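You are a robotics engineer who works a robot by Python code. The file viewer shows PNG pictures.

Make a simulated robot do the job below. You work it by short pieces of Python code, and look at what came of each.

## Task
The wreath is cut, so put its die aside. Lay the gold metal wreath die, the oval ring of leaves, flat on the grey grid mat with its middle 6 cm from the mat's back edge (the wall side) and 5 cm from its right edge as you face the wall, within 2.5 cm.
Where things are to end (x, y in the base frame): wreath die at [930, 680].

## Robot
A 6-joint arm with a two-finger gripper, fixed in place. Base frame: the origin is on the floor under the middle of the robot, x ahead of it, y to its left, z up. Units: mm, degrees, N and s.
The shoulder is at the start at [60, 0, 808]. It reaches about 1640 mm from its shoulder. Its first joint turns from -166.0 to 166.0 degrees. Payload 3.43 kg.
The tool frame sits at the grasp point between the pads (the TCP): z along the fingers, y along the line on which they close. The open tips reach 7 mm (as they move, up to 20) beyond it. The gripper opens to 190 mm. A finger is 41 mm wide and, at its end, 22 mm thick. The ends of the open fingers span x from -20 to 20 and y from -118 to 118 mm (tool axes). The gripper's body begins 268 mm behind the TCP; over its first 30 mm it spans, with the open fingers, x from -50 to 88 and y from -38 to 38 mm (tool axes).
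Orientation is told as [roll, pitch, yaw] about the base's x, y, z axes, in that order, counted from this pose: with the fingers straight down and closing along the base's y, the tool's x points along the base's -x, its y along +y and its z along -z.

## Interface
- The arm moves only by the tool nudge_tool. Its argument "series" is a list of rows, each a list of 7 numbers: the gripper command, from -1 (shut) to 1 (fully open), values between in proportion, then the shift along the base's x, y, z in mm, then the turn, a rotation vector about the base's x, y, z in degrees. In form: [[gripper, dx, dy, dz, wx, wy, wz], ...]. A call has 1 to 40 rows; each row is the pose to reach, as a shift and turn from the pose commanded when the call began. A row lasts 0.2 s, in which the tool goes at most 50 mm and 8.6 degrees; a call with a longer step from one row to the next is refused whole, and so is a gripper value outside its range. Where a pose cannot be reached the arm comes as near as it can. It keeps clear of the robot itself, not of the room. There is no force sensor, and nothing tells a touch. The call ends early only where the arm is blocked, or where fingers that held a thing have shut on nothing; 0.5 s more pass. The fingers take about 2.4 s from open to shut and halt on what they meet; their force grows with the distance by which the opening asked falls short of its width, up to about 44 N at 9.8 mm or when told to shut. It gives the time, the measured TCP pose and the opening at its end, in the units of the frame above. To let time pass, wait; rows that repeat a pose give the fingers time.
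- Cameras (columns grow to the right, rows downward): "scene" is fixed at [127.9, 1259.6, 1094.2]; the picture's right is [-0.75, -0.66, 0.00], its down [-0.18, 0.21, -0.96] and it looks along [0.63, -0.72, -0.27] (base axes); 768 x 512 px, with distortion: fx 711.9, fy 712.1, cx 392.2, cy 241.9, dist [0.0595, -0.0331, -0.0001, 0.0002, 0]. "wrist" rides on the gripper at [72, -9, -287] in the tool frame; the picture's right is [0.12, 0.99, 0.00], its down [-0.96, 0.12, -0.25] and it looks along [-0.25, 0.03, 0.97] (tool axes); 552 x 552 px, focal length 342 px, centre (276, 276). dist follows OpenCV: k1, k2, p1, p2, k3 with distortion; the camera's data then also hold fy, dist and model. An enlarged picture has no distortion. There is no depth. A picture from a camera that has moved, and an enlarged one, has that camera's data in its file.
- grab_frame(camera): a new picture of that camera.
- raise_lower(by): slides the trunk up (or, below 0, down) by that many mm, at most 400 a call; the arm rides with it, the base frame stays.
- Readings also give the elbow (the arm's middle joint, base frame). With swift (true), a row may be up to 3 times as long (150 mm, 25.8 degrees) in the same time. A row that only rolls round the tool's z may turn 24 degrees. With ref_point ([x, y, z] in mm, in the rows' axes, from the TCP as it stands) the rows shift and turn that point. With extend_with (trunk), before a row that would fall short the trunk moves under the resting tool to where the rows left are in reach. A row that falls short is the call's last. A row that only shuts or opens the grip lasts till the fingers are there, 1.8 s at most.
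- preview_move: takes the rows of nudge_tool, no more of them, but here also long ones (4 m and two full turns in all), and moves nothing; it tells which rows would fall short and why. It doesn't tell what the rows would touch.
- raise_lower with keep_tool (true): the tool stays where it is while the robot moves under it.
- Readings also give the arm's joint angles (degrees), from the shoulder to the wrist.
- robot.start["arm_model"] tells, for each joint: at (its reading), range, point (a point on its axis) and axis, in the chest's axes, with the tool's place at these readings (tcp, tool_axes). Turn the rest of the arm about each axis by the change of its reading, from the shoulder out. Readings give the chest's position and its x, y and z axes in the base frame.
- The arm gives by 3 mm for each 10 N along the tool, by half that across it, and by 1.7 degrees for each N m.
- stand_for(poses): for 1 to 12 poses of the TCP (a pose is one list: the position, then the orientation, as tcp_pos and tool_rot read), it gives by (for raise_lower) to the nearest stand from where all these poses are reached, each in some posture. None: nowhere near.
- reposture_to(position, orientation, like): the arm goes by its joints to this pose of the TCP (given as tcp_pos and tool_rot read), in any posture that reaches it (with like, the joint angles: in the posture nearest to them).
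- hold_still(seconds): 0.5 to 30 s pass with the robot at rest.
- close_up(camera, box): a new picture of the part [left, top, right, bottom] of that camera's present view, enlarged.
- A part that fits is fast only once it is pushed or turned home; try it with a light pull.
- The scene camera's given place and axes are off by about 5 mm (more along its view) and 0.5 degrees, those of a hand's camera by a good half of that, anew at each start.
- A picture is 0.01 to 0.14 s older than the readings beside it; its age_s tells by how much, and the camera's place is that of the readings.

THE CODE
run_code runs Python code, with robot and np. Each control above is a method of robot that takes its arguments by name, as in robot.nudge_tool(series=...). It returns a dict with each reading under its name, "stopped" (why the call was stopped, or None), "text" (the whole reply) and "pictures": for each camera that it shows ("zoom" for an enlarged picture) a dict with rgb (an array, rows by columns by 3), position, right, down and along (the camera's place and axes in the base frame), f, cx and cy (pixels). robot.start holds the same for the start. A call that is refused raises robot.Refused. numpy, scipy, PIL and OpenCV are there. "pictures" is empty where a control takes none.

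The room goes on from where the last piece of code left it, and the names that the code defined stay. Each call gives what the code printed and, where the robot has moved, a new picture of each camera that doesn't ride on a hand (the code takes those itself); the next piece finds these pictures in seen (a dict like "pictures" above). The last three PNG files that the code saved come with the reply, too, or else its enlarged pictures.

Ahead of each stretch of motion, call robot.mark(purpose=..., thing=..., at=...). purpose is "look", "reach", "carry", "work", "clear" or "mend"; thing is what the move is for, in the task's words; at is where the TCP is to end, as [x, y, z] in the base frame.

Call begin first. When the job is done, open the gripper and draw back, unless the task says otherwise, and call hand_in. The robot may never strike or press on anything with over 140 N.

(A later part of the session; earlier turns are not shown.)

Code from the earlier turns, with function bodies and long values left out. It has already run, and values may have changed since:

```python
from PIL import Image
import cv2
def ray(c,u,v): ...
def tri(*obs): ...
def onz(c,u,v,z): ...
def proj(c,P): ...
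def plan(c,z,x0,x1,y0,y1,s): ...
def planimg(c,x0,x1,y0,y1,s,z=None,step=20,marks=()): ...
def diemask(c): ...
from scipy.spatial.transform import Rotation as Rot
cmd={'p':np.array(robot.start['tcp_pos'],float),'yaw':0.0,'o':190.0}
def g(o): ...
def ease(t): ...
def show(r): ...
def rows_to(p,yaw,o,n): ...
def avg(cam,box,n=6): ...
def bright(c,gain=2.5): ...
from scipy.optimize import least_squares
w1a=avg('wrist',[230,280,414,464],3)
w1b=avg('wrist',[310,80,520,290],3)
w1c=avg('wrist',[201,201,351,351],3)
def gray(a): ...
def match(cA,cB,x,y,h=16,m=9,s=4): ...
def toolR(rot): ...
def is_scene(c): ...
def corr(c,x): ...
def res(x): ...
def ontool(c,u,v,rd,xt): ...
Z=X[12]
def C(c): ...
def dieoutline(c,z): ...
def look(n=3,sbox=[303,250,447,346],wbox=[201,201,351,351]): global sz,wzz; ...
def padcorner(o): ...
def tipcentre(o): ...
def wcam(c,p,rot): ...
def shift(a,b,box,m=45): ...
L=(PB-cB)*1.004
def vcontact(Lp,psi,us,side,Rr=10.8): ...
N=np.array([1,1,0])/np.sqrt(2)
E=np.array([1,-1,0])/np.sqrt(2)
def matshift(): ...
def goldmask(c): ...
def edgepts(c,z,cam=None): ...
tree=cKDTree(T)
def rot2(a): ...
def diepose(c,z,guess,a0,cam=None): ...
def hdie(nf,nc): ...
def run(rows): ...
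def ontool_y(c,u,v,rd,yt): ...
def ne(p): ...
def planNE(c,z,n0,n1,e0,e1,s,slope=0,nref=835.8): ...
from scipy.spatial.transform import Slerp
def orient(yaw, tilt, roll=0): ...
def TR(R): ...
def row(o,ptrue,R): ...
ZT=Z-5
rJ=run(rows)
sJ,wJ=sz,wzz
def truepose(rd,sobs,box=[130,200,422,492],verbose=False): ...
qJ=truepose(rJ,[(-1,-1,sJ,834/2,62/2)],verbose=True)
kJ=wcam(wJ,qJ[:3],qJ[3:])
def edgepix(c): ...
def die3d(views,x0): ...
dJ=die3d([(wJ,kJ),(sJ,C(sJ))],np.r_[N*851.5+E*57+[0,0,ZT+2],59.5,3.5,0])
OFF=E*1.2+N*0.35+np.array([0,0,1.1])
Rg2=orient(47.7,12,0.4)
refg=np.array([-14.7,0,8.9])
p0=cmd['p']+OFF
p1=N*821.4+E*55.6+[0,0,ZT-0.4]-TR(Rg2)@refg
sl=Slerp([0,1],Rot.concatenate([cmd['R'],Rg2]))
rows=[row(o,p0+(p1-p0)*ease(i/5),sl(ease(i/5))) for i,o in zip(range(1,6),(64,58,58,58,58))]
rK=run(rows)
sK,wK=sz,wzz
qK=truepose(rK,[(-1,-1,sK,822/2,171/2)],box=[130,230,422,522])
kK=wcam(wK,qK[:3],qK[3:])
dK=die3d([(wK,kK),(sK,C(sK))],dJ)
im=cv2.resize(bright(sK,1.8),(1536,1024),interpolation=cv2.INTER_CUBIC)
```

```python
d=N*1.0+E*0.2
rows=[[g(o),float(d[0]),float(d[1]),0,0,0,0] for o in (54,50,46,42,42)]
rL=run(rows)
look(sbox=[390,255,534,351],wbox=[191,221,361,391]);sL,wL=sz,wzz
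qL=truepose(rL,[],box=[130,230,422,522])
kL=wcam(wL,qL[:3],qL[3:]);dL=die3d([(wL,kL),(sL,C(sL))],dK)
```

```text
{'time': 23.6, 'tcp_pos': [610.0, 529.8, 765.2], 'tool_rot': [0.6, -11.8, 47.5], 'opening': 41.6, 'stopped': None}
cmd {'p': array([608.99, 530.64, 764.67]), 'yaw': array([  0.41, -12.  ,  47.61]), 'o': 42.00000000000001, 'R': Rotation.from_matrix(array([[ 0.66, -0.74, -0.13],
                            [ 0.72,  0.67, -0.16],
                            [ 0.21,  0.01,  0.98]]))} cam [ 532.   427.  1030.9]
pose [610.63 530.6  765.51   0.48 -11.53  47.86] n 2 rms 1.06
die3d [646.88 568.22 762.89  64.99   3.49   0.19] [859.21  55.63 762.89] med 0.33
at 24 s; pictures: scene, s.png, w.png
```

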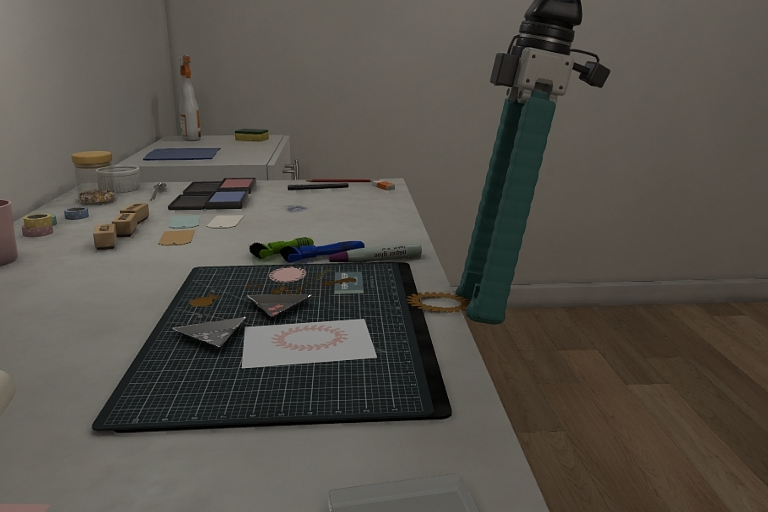

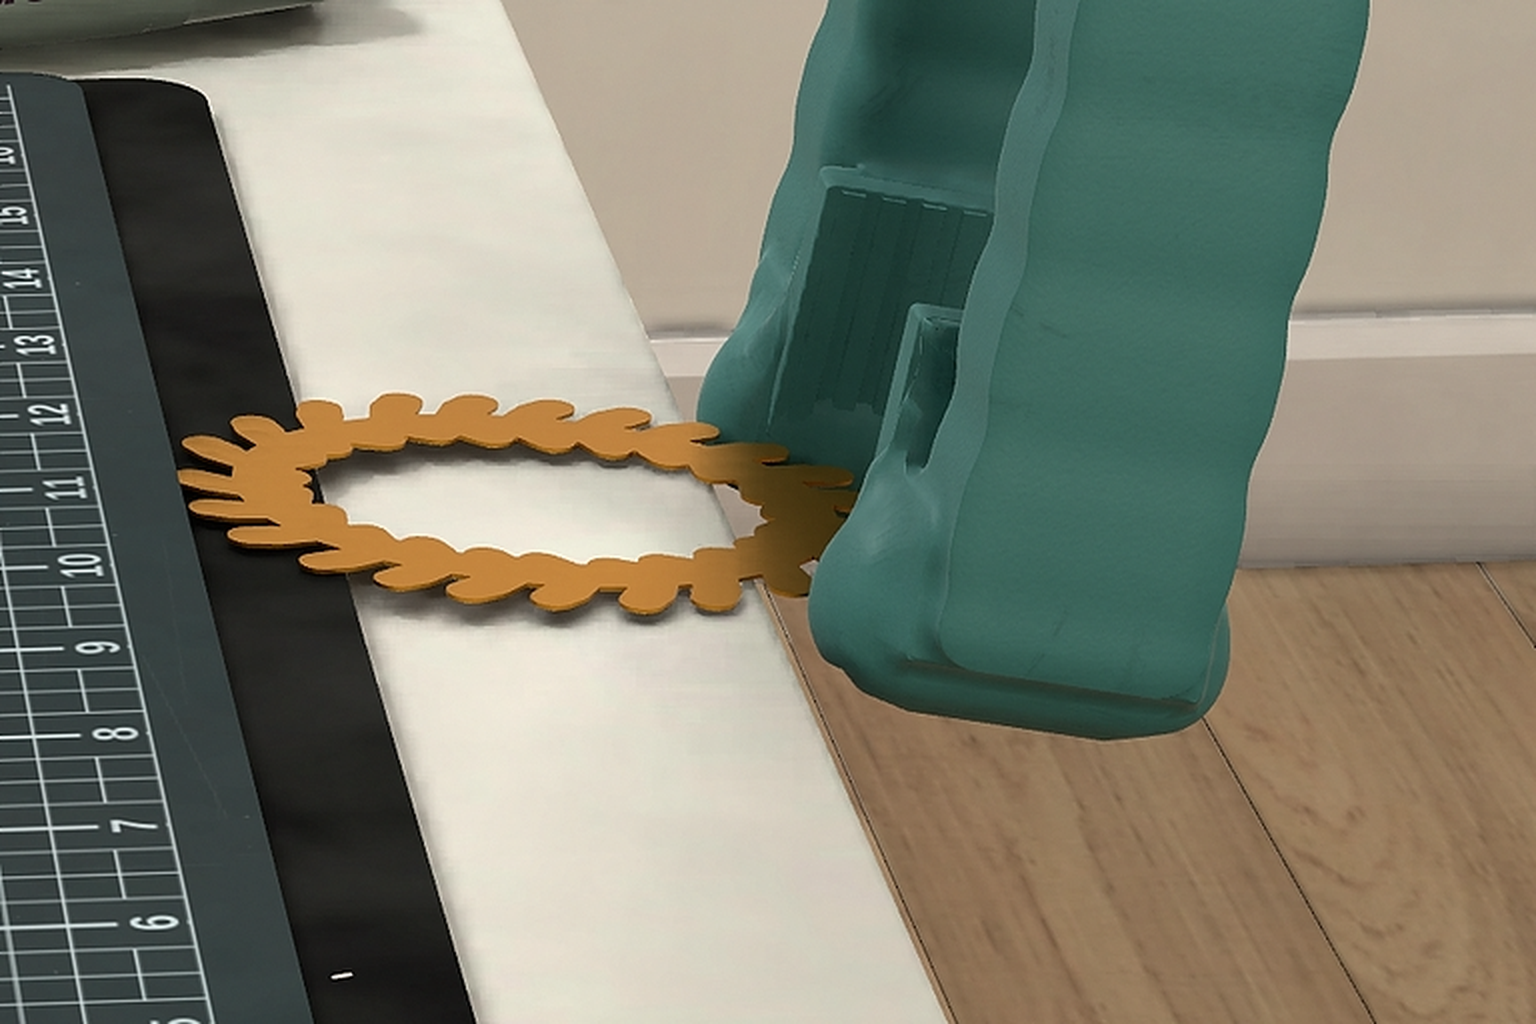

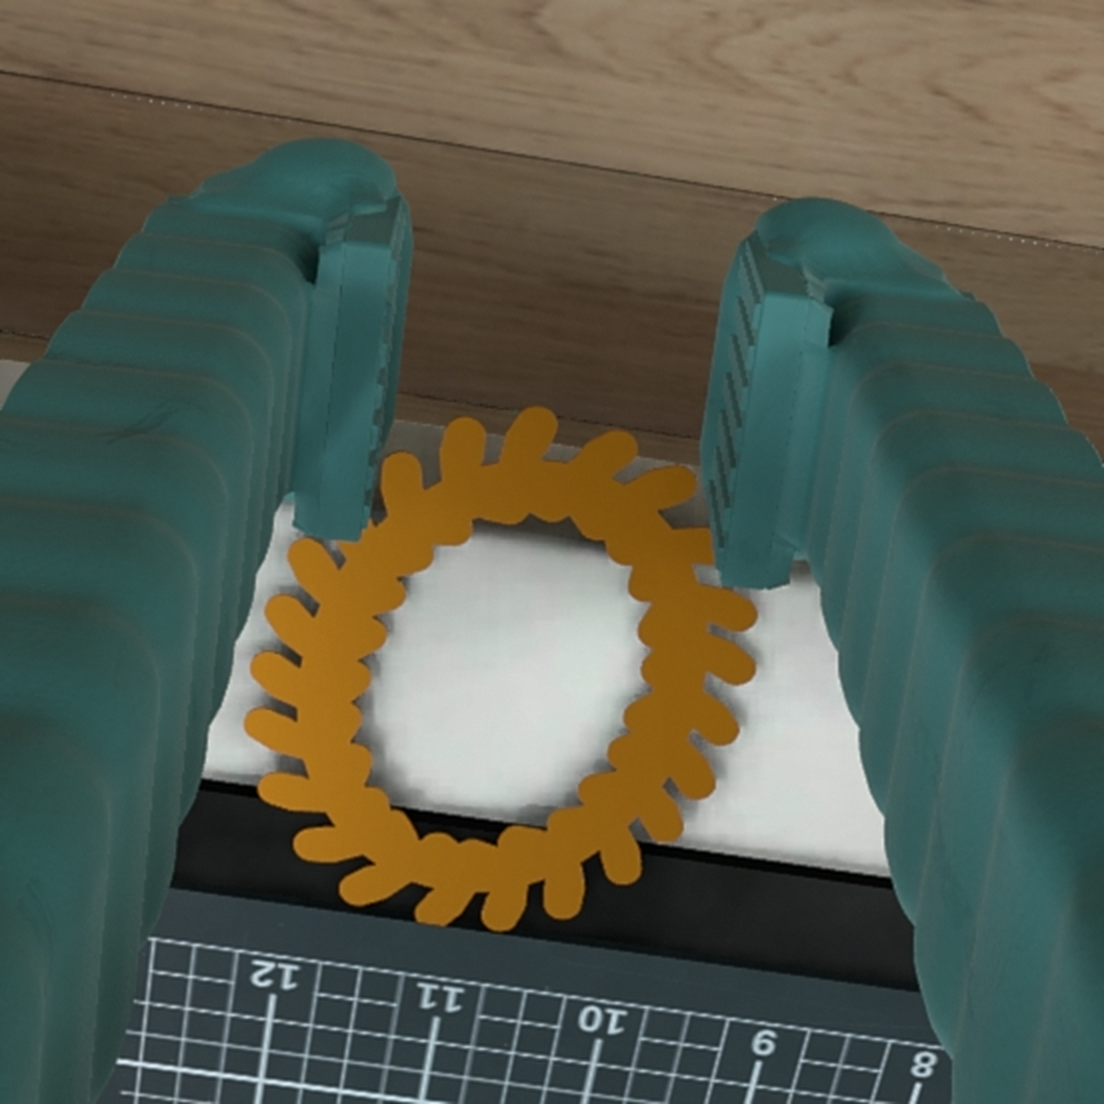

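```python
Hh=cv2.convexHull(L.astype(np.float32))[:,0]
ang=np.degrees(np.arctan2(L[:,1],L[:,0]))
# leaf-tip centres from the distance transform of the outline
s=10;img=np.zeros((1000,1000),np.uint8);cv2.fillPoly(img,[(L*s+500).astype(np.int32)],1)
dt=cv2.distanceTransform(img,cv2.DIST_L2,5);core=np.argwhere(dt>=23)[:,::-1];core=(core-500)/s
Hc=cv2.convexHull(core.astype(np.float32))[:,0];tips=[]
for p in Hc:
    for t in tips:
        if np.linalg.norm(t[0]-p)<4: t.append(p);break
    else: tips.append([p])
tips=np.array([np.mean(t,0) for t in tips]);print(len(tips))
NE=np.stack([N[:2],E[:2]],1)
for a,nc in ((dL[3],859.0),(73.3,0),(56,0)):
    W=tips@rot2(a).T@NE+[nc,55.6 if nc else 0];print(a,np.round(W[np.argsort(-W[:,0])],1).tolist())
Image.fromarray(planNE(kL,ZT+1,790,920,0,130,8,slope=3/48.8,nref=835.2)).save('p0.png')
matshift()
```

```text
23
64.98579861142376 [[899.6, 59.1], [898.3, 49.1], [897.7, 71.0], [894.4, 40.0], [890.8, 78.7], [887.1, 32.2], [881.8, 85.1], [878.6, 27.2], [871.4, 88.5], [870.6, 24.3], [861.8, 88.7], [860.8, 22.9], [852.4, 87.9], [850.3, 22.6], [843.0, 85.8], [841.6, 24.2], [835.0, 81.1], [831.7, 28.9], [827.3, 74.6], [823.0, 36.6], [820.9, 66.7], [818.9, 46.0], [817.4, 57.5]]
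73.3 [[40.7, -2.4], [40.5, 9.6], [37.9, -12.1], [34.8, 18.3], [32.8, -20.6], [26.9, 25.9], [24.5, -27.3], [17.0, 30.8], [15.3, -30.9], [7.6, 32.4], [7.0, -32.6], [-1.8, 32.9], [-2.9, -32.6], [-11.5, 32.2], [-13.4, -31.4], [-20.1, 28.7], [-21.7, -28.5], [-28.6, 23.4], [-30.8, -22.5], [-36.1, 16.5], [-38.4, -13.6], [-40.9, 8.0], [-41.1, -3.7]]
56 [[39.8, -0.2], [39.6, 9.8], [37.4, -9.9], [35.8, 21.3], [31.5, -18.7], [27.8, 27.8], [23.8, -25.0], [18.0, 32.7], [16.4, -29.1], [7.1, 34.5], [6.9, -32.0], [-2.4, 33.2], [-3.4, -34.0], [-11.5, 30.9], [-12.3, -33.7], [-20.6, 27.3], [-22.8, -30.6], [-27.7, 21.4], [-32.6, -24.4], [-34.3, 13.8], [-38.1, -15.7], [-39.4, 5.0], [-41.4, -4.6]]
mat shift [(array([-0.09, -0.2 ]), 1.0), (array([-0.09, -0.23]), 1.0), (array([-0.1 , -0.18]), 1.0), (array([-0.13, -0.16]), 0.98), (array([-0.1 , -0.25]), 0.99)]
at 24 s; pictures: p0.png
```

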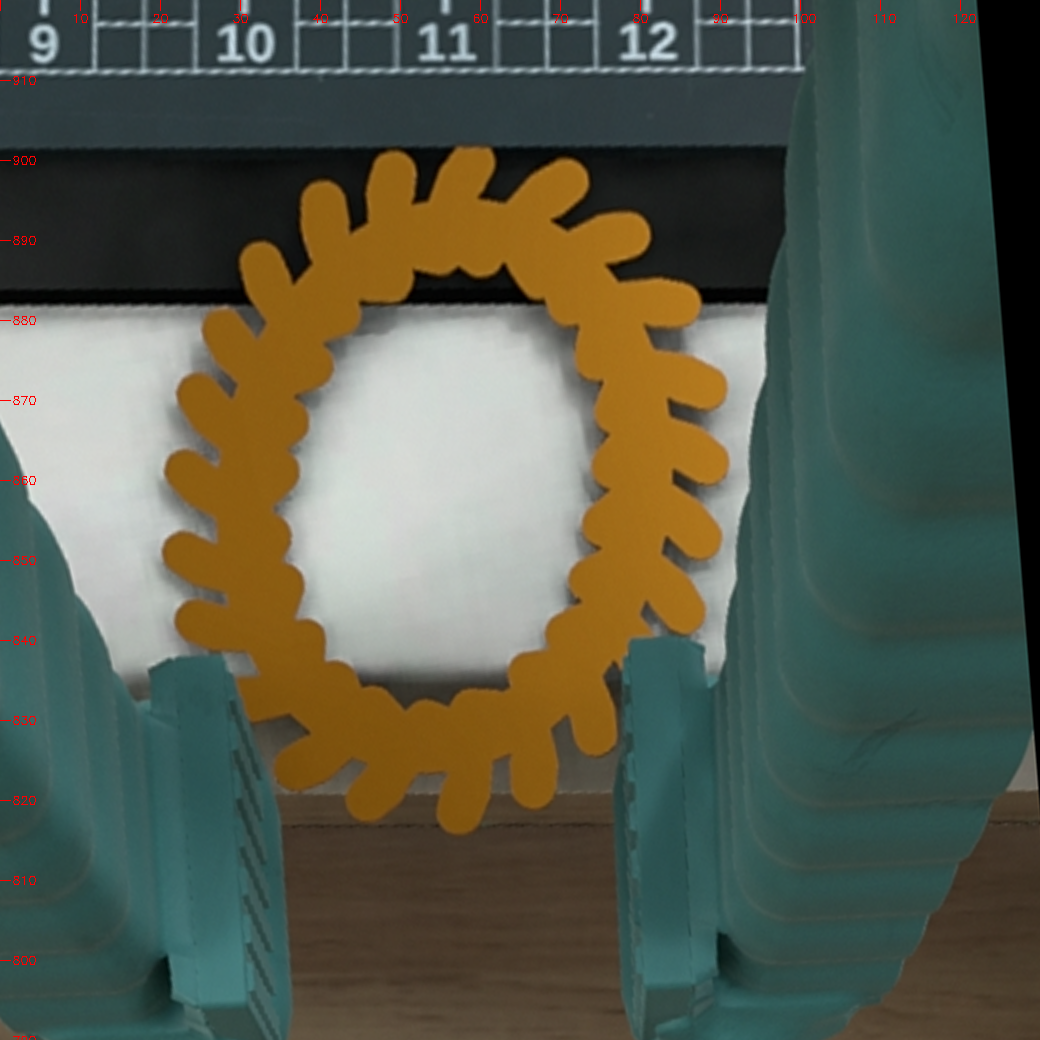

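```python
robot.mark(purpose='work',thing='wreath die',at=list(map(float,qL[:3]-N*15)))
rows=[]
for dd,o in [(0.7,38.5),(2,38.5),(5.5,38.5),(10,38.5),(13.5,38.5),(15,38.5)]:
    d=-N*dd;rows.append([g(o),float(d[0]),float(d[1]),float(-dd*0.045),0,0,0])
rM=run(rows)
look(sbox=[390,255,534,351],wbox=[191,221,361,391]);sM,wM=sz,wzz
qM=truepose(rM,[],box=[130,230,422,522])
kM=wcam(wM,qM[:3],qM[3:])
d2=diepose(wM,ZT+2,N*846+E*55,65,kM)
dM=die3d([(wM,kM),(sM,C(sM))],np.r_[d2[:2],ZT+2,d2[2],3.5,0])
```

```text
{'time': 25.7, 'tcp_pos': [600.8, 519.1, 763.4], 'tool_rot': [0.6, -11.9, 47.5], 'opening': 39.0, 'stopped': None}
cmd {'p': array([598.39, 520.03, 764.  ]), 'yaw': array([  0.41, -12.  ,  47.61]), 'o': 38.49999999999999, 'R': Rotation.from_matrix(array([[ 0.66, -0.74, -0.13],
                            [ 0.72,  0.67, -0.16],
                            [ 0.21,  0.01,  0.98]]))} cam [ 520.1  416.8 1030.1]
pose [600.11 520.8  763.5    0.46 -11.68  47.59] n 2 rms 0.86
die [647.54 568.51  65.93] n 859.9 e 55.9 med 0.45
die3d [647.27 568.25 762.99  65.67   3.37   0.24] [859.5   55.88 762.99] med 0.29
at 26 s; pictures: scene, s.png, w.png
```

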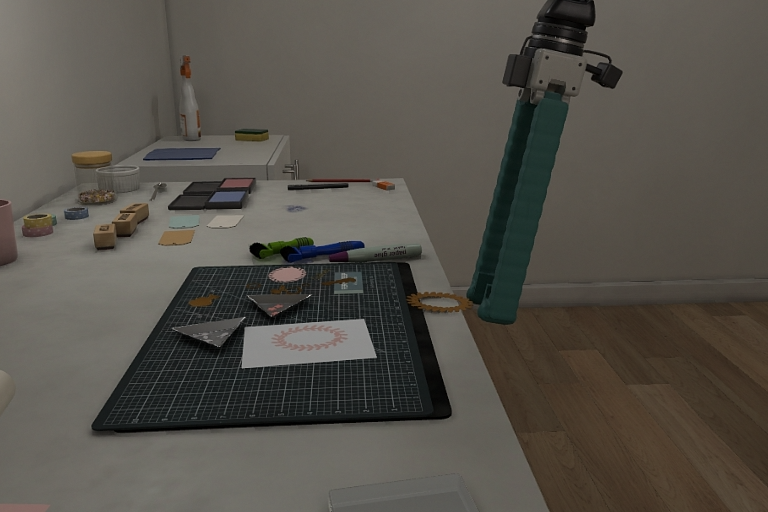

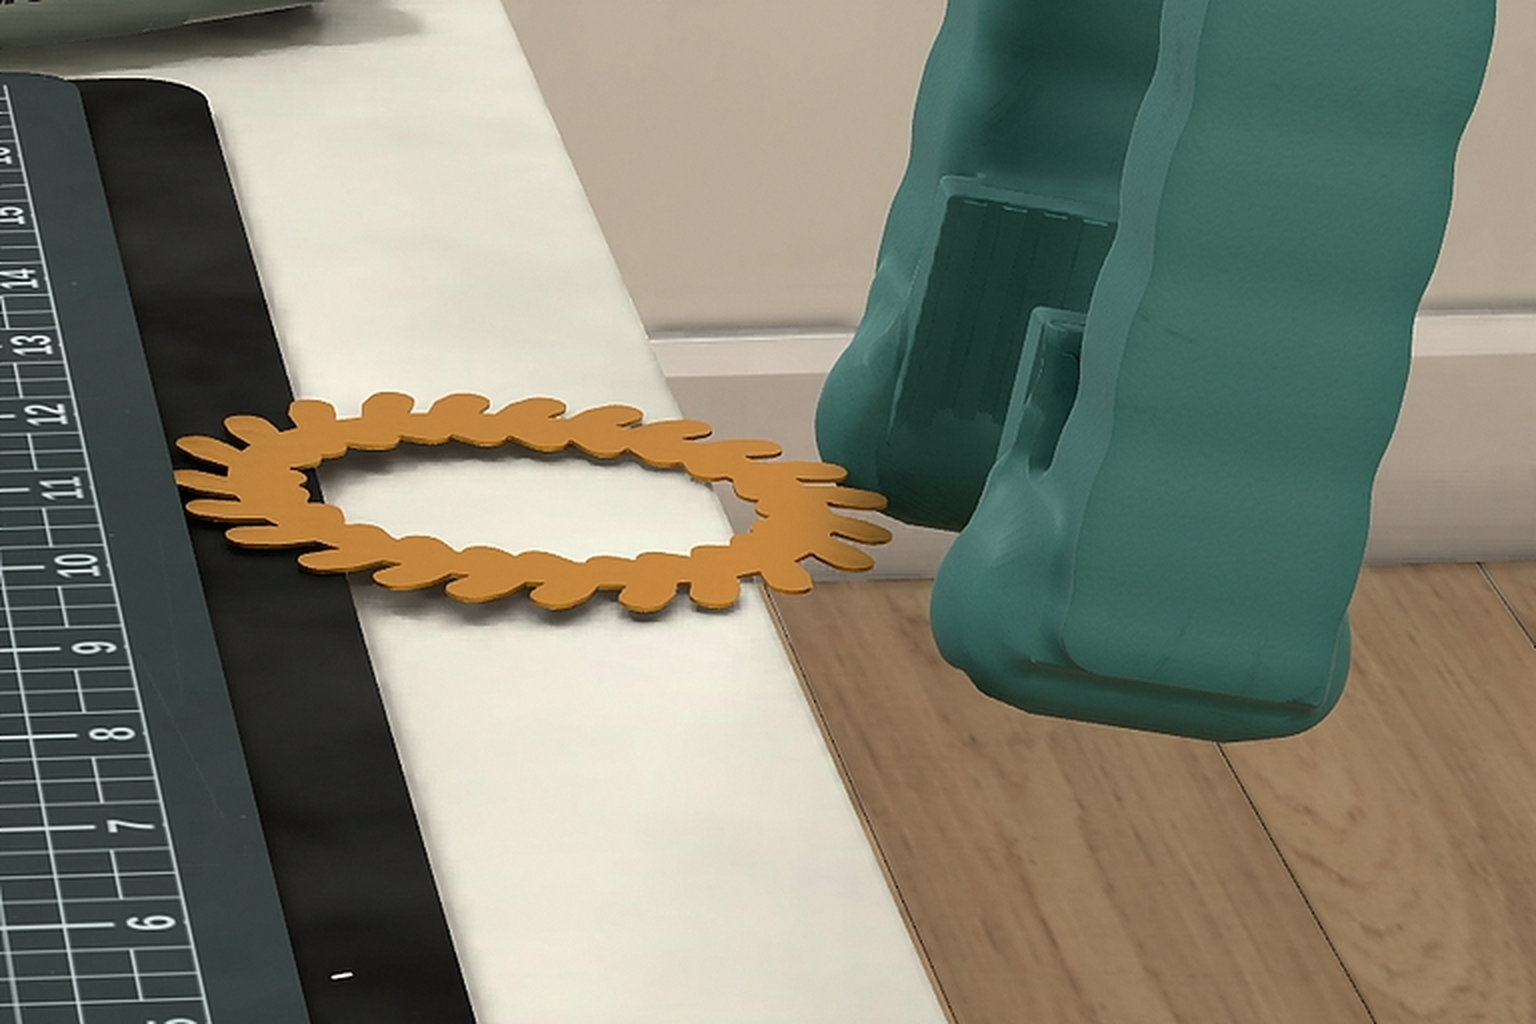

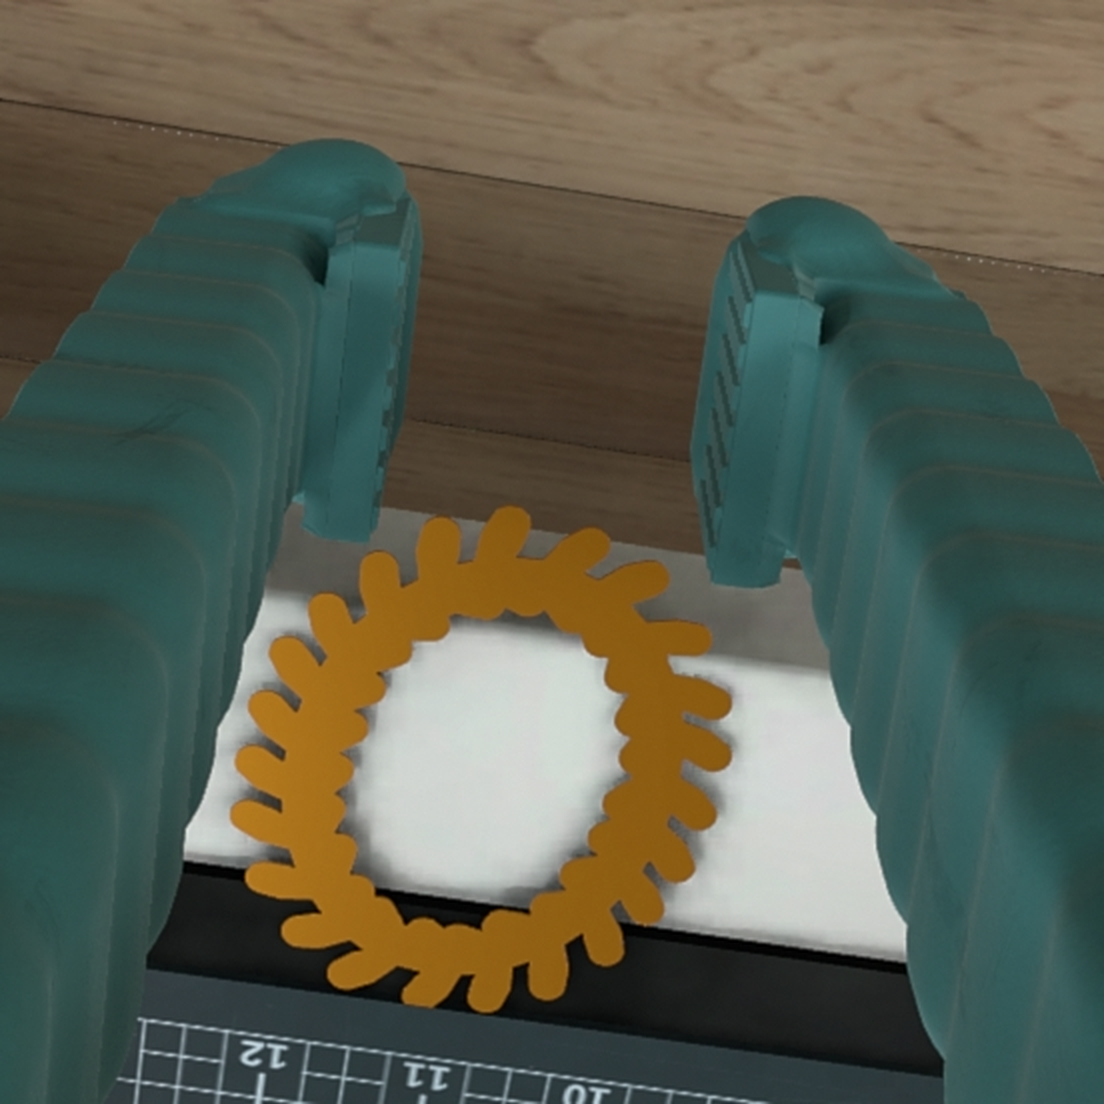

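```python
def ell(c,rotdeg,a=42.3,b=34.0):
    t=np.linspace(0,2*np.pi,1440);return np.stack([a*np.cos(t),b*np.sin(t)],1)@rot2(150.6+rotdeg).T+np.array(c[:2])
El=ell(dM,dM[3])@NE
for reff in (5.1,6.3):
    es=np.arange(10,100,0.1);dd=np.array([np.linalg.norm(El-[894.8,e],axis=1).min() for e in es]);ok=es[dd<reff]
    print(reff,ok.min(),ok.max(),(ok.min()+ok.max())/2,(ok.max()-ok.min())/2)
refb=np.array([-13.6,0,9.0])
Rp=orient(45,-35,0)
def pv(p,R,o=60):
    t=robot.preview_move(series=[row(o,p,R)])['text'];return t
print('push',pv(N*895+E*57+[0,0,ZT+14]-TR(Rp)@refb,Rp))
print('grip',pv(N*823+E*57+[0,0,ZT-6]-TR(Rp)@refb,Rp))
for yaw in (-90,-60,-45,-30,0,20,90,110,135,160):
    R=orient(yaw,-50,0);dirn=np.array([np.cos(np.radians(yaw)),np.sin(np.radians(yaw)),0])
    print(yaw,pv(np.array([930,682,Z+12])-dirn*17-TR(R)@refb,R)[:200])
```

```text
5.1 31.499999999999922 83.59999999999974 57.54999999999983 26.04999999999991
6.3 29.899999999999928 85.19999999999973 57.54999999999983 27.649999999999903
push every row is in reach
grip every row is in reach
-90 every row is in reach
-60 every row is in reach
-45 every row is in reach
-30 would fall short: row 1 (row 1: joint 5 at its end (1 is at the shoulder); short by 56.0 mm and 15.0 degrees; no clear posture reaches the last pose from here; it does with the tool turned by [17.0, -
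0 would fall short: row 1 (row 1: joint 5 at its end (1 is at the shoulder); short by 115.0 mm and 25.0 degrees; no clear posture reaches the last pose from here; with extend_with the robot looks for a 
20 would fall short: row 1 (row 1: joint 5 at its end (1 is at the shoulder); short by 125.0 mm and 24.0 degrees; no clear posture reaches the last pose from here; with extend_with the robot looks for a 
90 would fall short: row 1 (row 1: joint 5 at its end (1 is at the shoulder); short by 99.0 mm and 20.0 degrees; no clear posture reaches the last pose from here; with extend_with the robot looks for a p
110 would fall short: row 1 (row 1: joint 5 at its end (1 is at the shoulder); short by 38.0 mm and 9.0 degrees; no clear posture reaches the last pose from here; it does with the tool turned by [7.0, -18
135 every row is in reach
160 every row is in reach
at 26 s; pictures: scene
```

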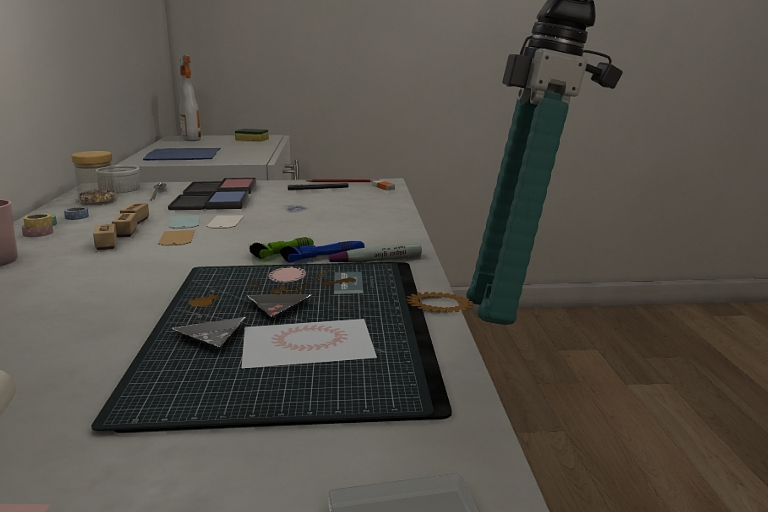

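```python
OFF=E*0.9+N*0.6+np.array([0,0,0.2])
s0=cmd['p']+OFF+TR(cmd['R'])@refb
s1=N*894.8+E*57.5+[0,0,ZT+11+5.2]
sl=Slerp([0,1],Rot.concatenate([cmd['R'],Rp]))
rows=[];n=11
for i,hh in zip(range(1,n+1),(-6,4,13,19,22,22,20,16,12,8,5.2)):
    s=ease(min(1,i/10));R=sl(s);p=s0+(s1-s0)*ease(np.clip((i-1)/9,0,1));p[2]=ZT+11+hh
    rows.append(row(33,p-TR(R)@refb,R));print(ne(p)-[0,0,ZT+11],end=' ')
print(robot.preview_move(series=rows)['text'])
robot.mark(purpose='mend',thing='wreath die',at=list(map(float,s1-TR(Rp)@refb)))
rN=run(rows);print(rN['joint angles'])
look(sbox=[370,245,514,341],wbox=[181,161,371,351]);sN,wN=sz,wzz
print(ne(np.array(rN['tcp_pos'])+toolR(rN['tool_rot'])@refb))
```

```text
[806.6   55.55  -6.  ] [809.26  55.61   4.  ] [816.91  55.78  13.  ] [828.65  56.04  19.  ] [843.04  56.35  22.  ] [858.36  56.69  22.  ] [872.75  57.01  20.  ] [884.48  57.27  16.  ] [892.14  57.44  12.  ] [894.8  57.5   8. ] [894.8  57.5   5.2] every row is in reach
{'time': 28.3, 'tcp_pos': [667.6, 587.9, 791.3], 'tool_rot': [0.3, 34.9, 45.4], 'opening': 33.1, 'stopped': None}
[-44.2, 50.4, 0.0, 55.0, -0.5, 109.6, -1.0]
cmd {'p': array([668.09, 588.05, 791.7 ]), 'yaw': array([ 0., 35., 45.]), 'o': 33.0, 'R': Rotation.from_matrix(array([[ 0.58, -0.71,  0.41],
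                            [ 0.58,  0.71,  0.41],
                            [-0.57,  0.  ,  0.82]]))} cam [ 748.1  656.4 1068.3]
[893.78  56.27 776.14]
at 28 s; pictures: scene, s.png, w.png
```

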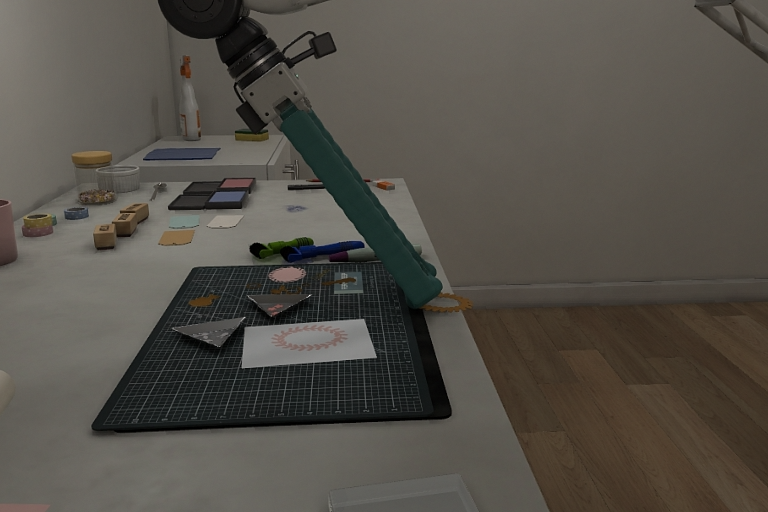

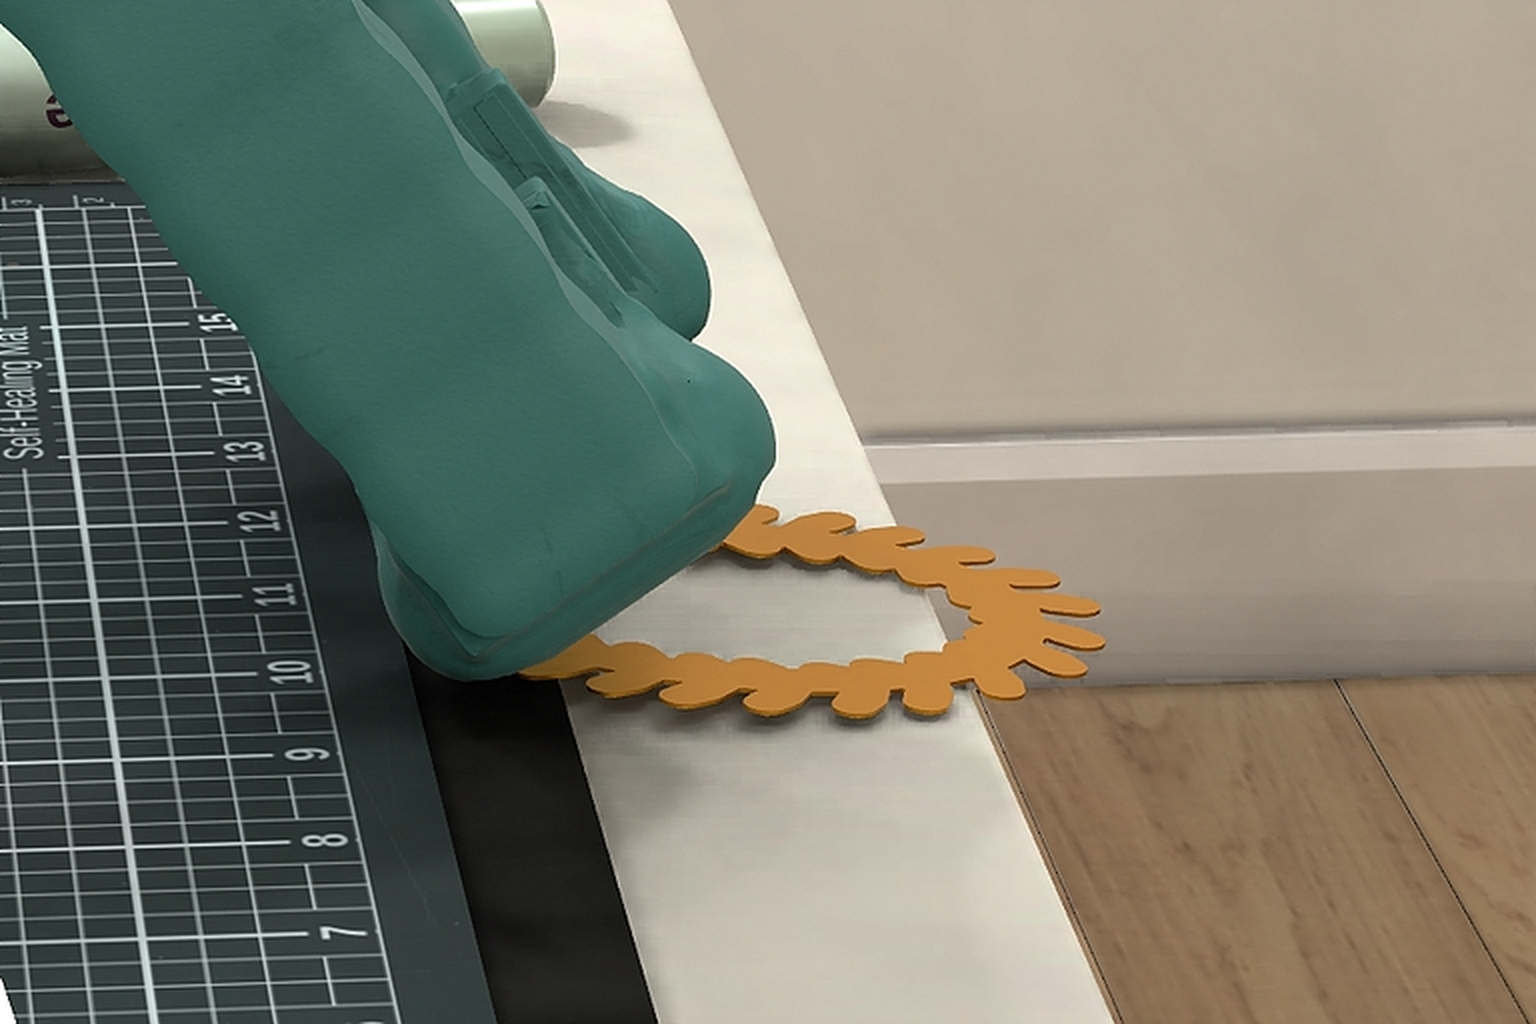

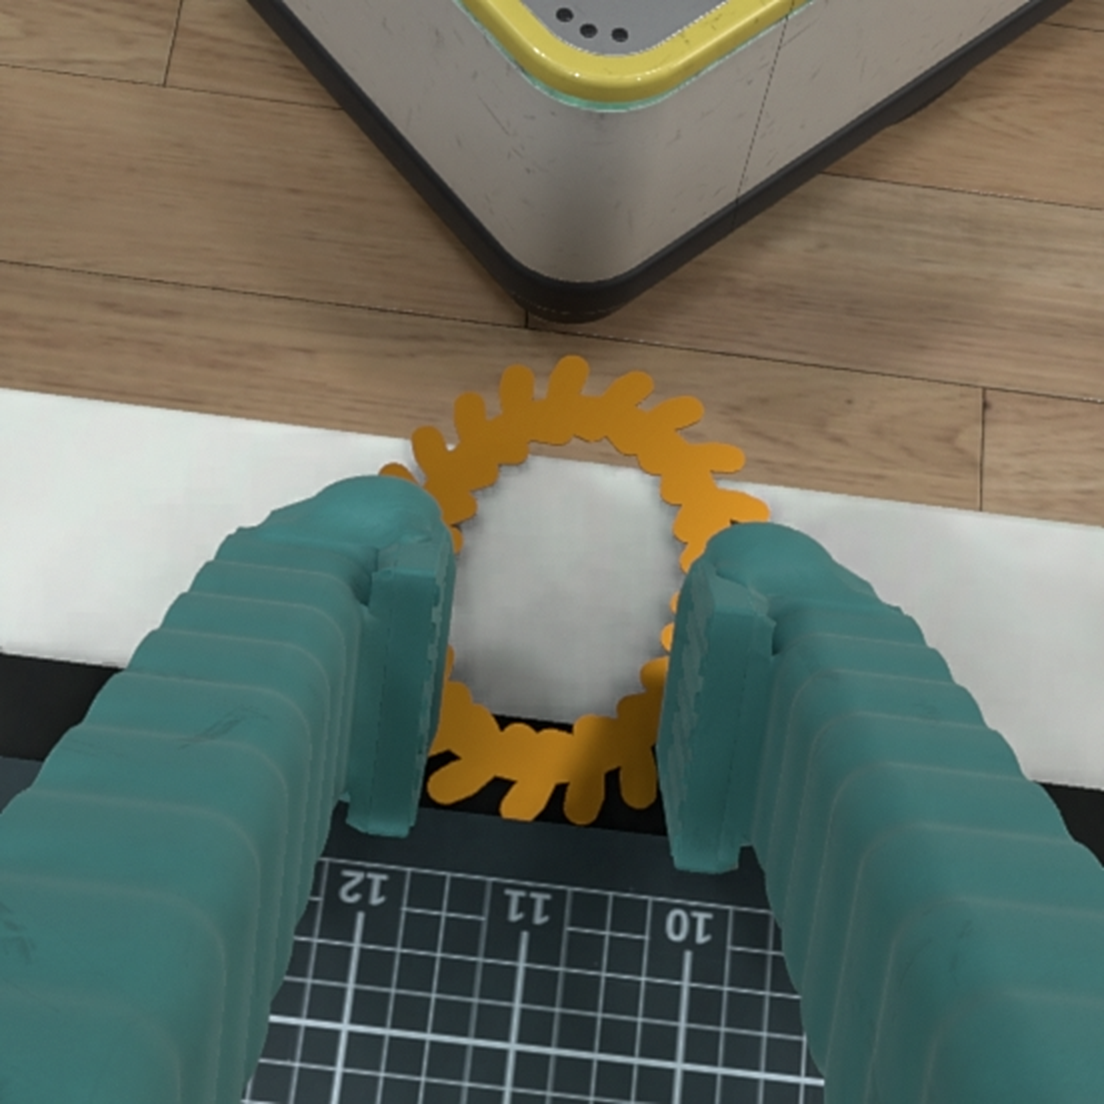

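```python
def overlay(s,q,o,name='s.png'):
    im=cv2.resize(bright(s,1.8),(1536,1024),interpolation=cv2.INTER_CUBIC);yy,zz=tipcentre(o)
    for sy in(-1,1):
      for sx in(-14.7,14.7):
        P=q[:3]+toolR(q[3:])@[sx,sy*yy,zz];uv=2*proj(C(s),P)
        if sx<0: print('sphere',sy,ne(P)-[0,0,ZT])
        cv2.circle(im,(int(uv[0]),int(uv[1])),int(2*s['f']*11/((P-s['position'])@s['along'])),(255,0,0),1)
    Image.fromarray(im).save(name)
qN=truepose(rN,[],box=[100,200,452,552],verbose=True)
overlay(sN,qN,33)
kN=wcam(wN,qN[:3],qN[3:]);dN=die3d([(wN,kN),(sN,C(sN))],dM)
print('table edge',[ne(onz(kN,u/2,v/2,ZT)) for u,v in [(0,388),(1103,526)]],'black',[ne(onz(kN,u/2,v/2,ZT+3)) for u,v in [(0,652),(1103,789)]],'mat',[ne(onz(kN,u/2,v/2,ZT+5)) for u,v in [(430,808),(660,836)]])
```

```text
790 590 None 0
808 562 [808.23 562.04 765.52] 0.5707492828369141
775 625 [775.52 625.39 765.52] 0.5075278282165527
835 600 None 0
858 635 None 0
885 600 None 0
897 625 None 0
596 748 None 0
678 680 [678.97 679.97 765.52] 0.055472586303949356
686 850 None 0
690 770 None 0
660 750 None 0
765 580 None 0
pose [667.6 587.9 791.3   0.3  34.9  45.4] n 0 rms 0.0
sphere -1 [894.75  83.78  14.8 ]
sphere 1 [894.53  28.74  15.04]
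die3d [647.48 568.58 762.91  65.59   3.05   0.19] [859.88  55.79 762.91] med 0.44
table edge [array([836.95, 153.14, 760.52]), array([836.73, -36.11, 760.52])] black [array([884.71, 143.2 , 763.52]), array([885.32, -35.15, 763.52])] mat [array([902.46,  72.49, 765.52]), array([902.56,  36.25, 765.52])]
at 28 s; pictures: s.png
```

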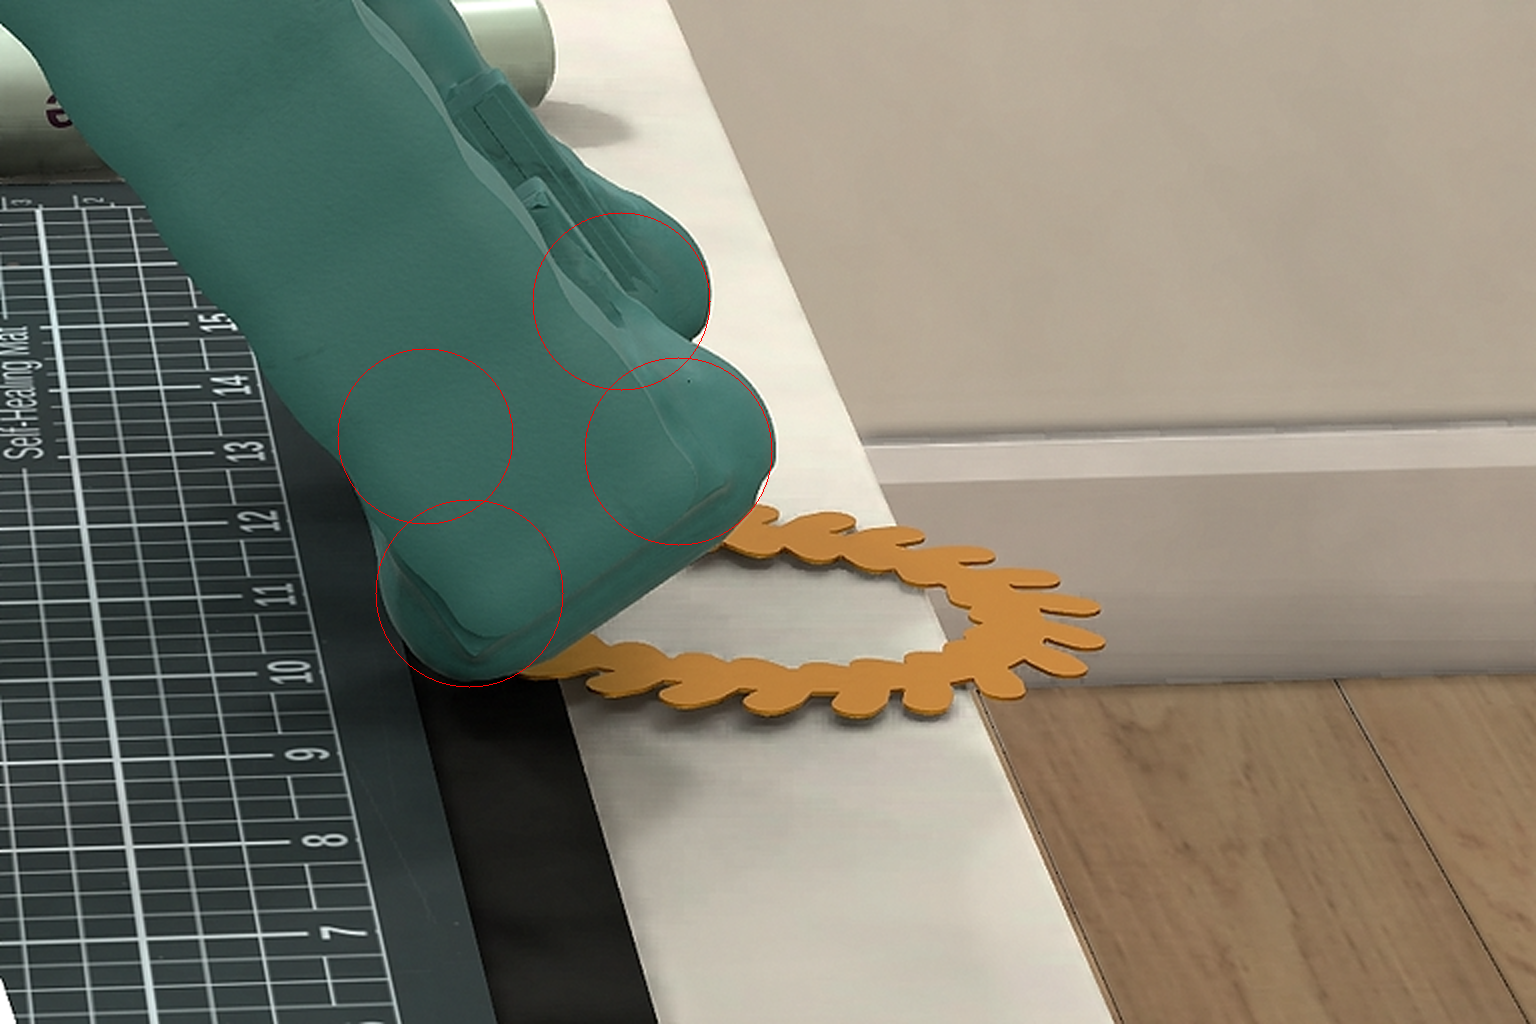

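```python
OFF=E*0.2-N*0.5+np.array([0,0,-0.4])
rows=[]
for ns,es,hh in [(894.3,57.5,2.6),(893.8,58.2,1.4),(891.5,59,1.3),(887.5,59,1.3),(883,59,1.1),(879.5,59,0.3),(878,59,-0.3)]:
    p=N*ns+E*es+[0,0,ZT+11+hh]
    rows.append(row(33,p-TR(Rp)@refb,Rp))
robot.mark(purpose='work',thing='wreath die',at=list(map(float,p-TR(Rp)@refb)))
rO=run(rows)
look(sbox=[380,245,524,341],wbox=[181,161,371,351]);sO,wO=sz,wzz
qO=np.r_[rO['tcp_pos'],rO['tool_rot']];overlay(sO,qO,33)
kO=wcam(wO,qO[:3],qO[3:])
d2=diepose(wO,ZT+1.5,N*845+E*57,68,kO)
dO=die3d([(wO,kO),(sO,C(sO))],np.r_[d2[:2],ZT+1.5,d2[2],3,0])
```

```text
{'time': 30.0, 'tcp_pos': [659.7, 575.2, 788.8], 'tool_rot': [0.1, 34.8, 45.3], 'opening': 33.1, 'stopped': None}
cmd {'p': array([658.54, 575.39, 786.8 ]), 'yaw': array([ 0., 35., 45.]), 'o': 33.0, 'R': Rotation.from_matrix(array([[ 0.58, -0.71,  0.41],
                            [ 0.58,  0.71,  0.41],
                            [-0.57,  0.  ,  0.82]]))} cam [ 738.5  644.1 1065.6]
sphere -1 [880.21  87.22  12.39]
sphere 1 [879.98  32.18  12.47]
die [646.06 563.54  66.02] n 855.3 e 58.4 med 0.43
die3d [645.51 563.1  762.35  66.48   3.27   0.04] [854.62  58.27 762.35] med 0.45
at 30 s; pictures: scene, w.png, s.png
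```

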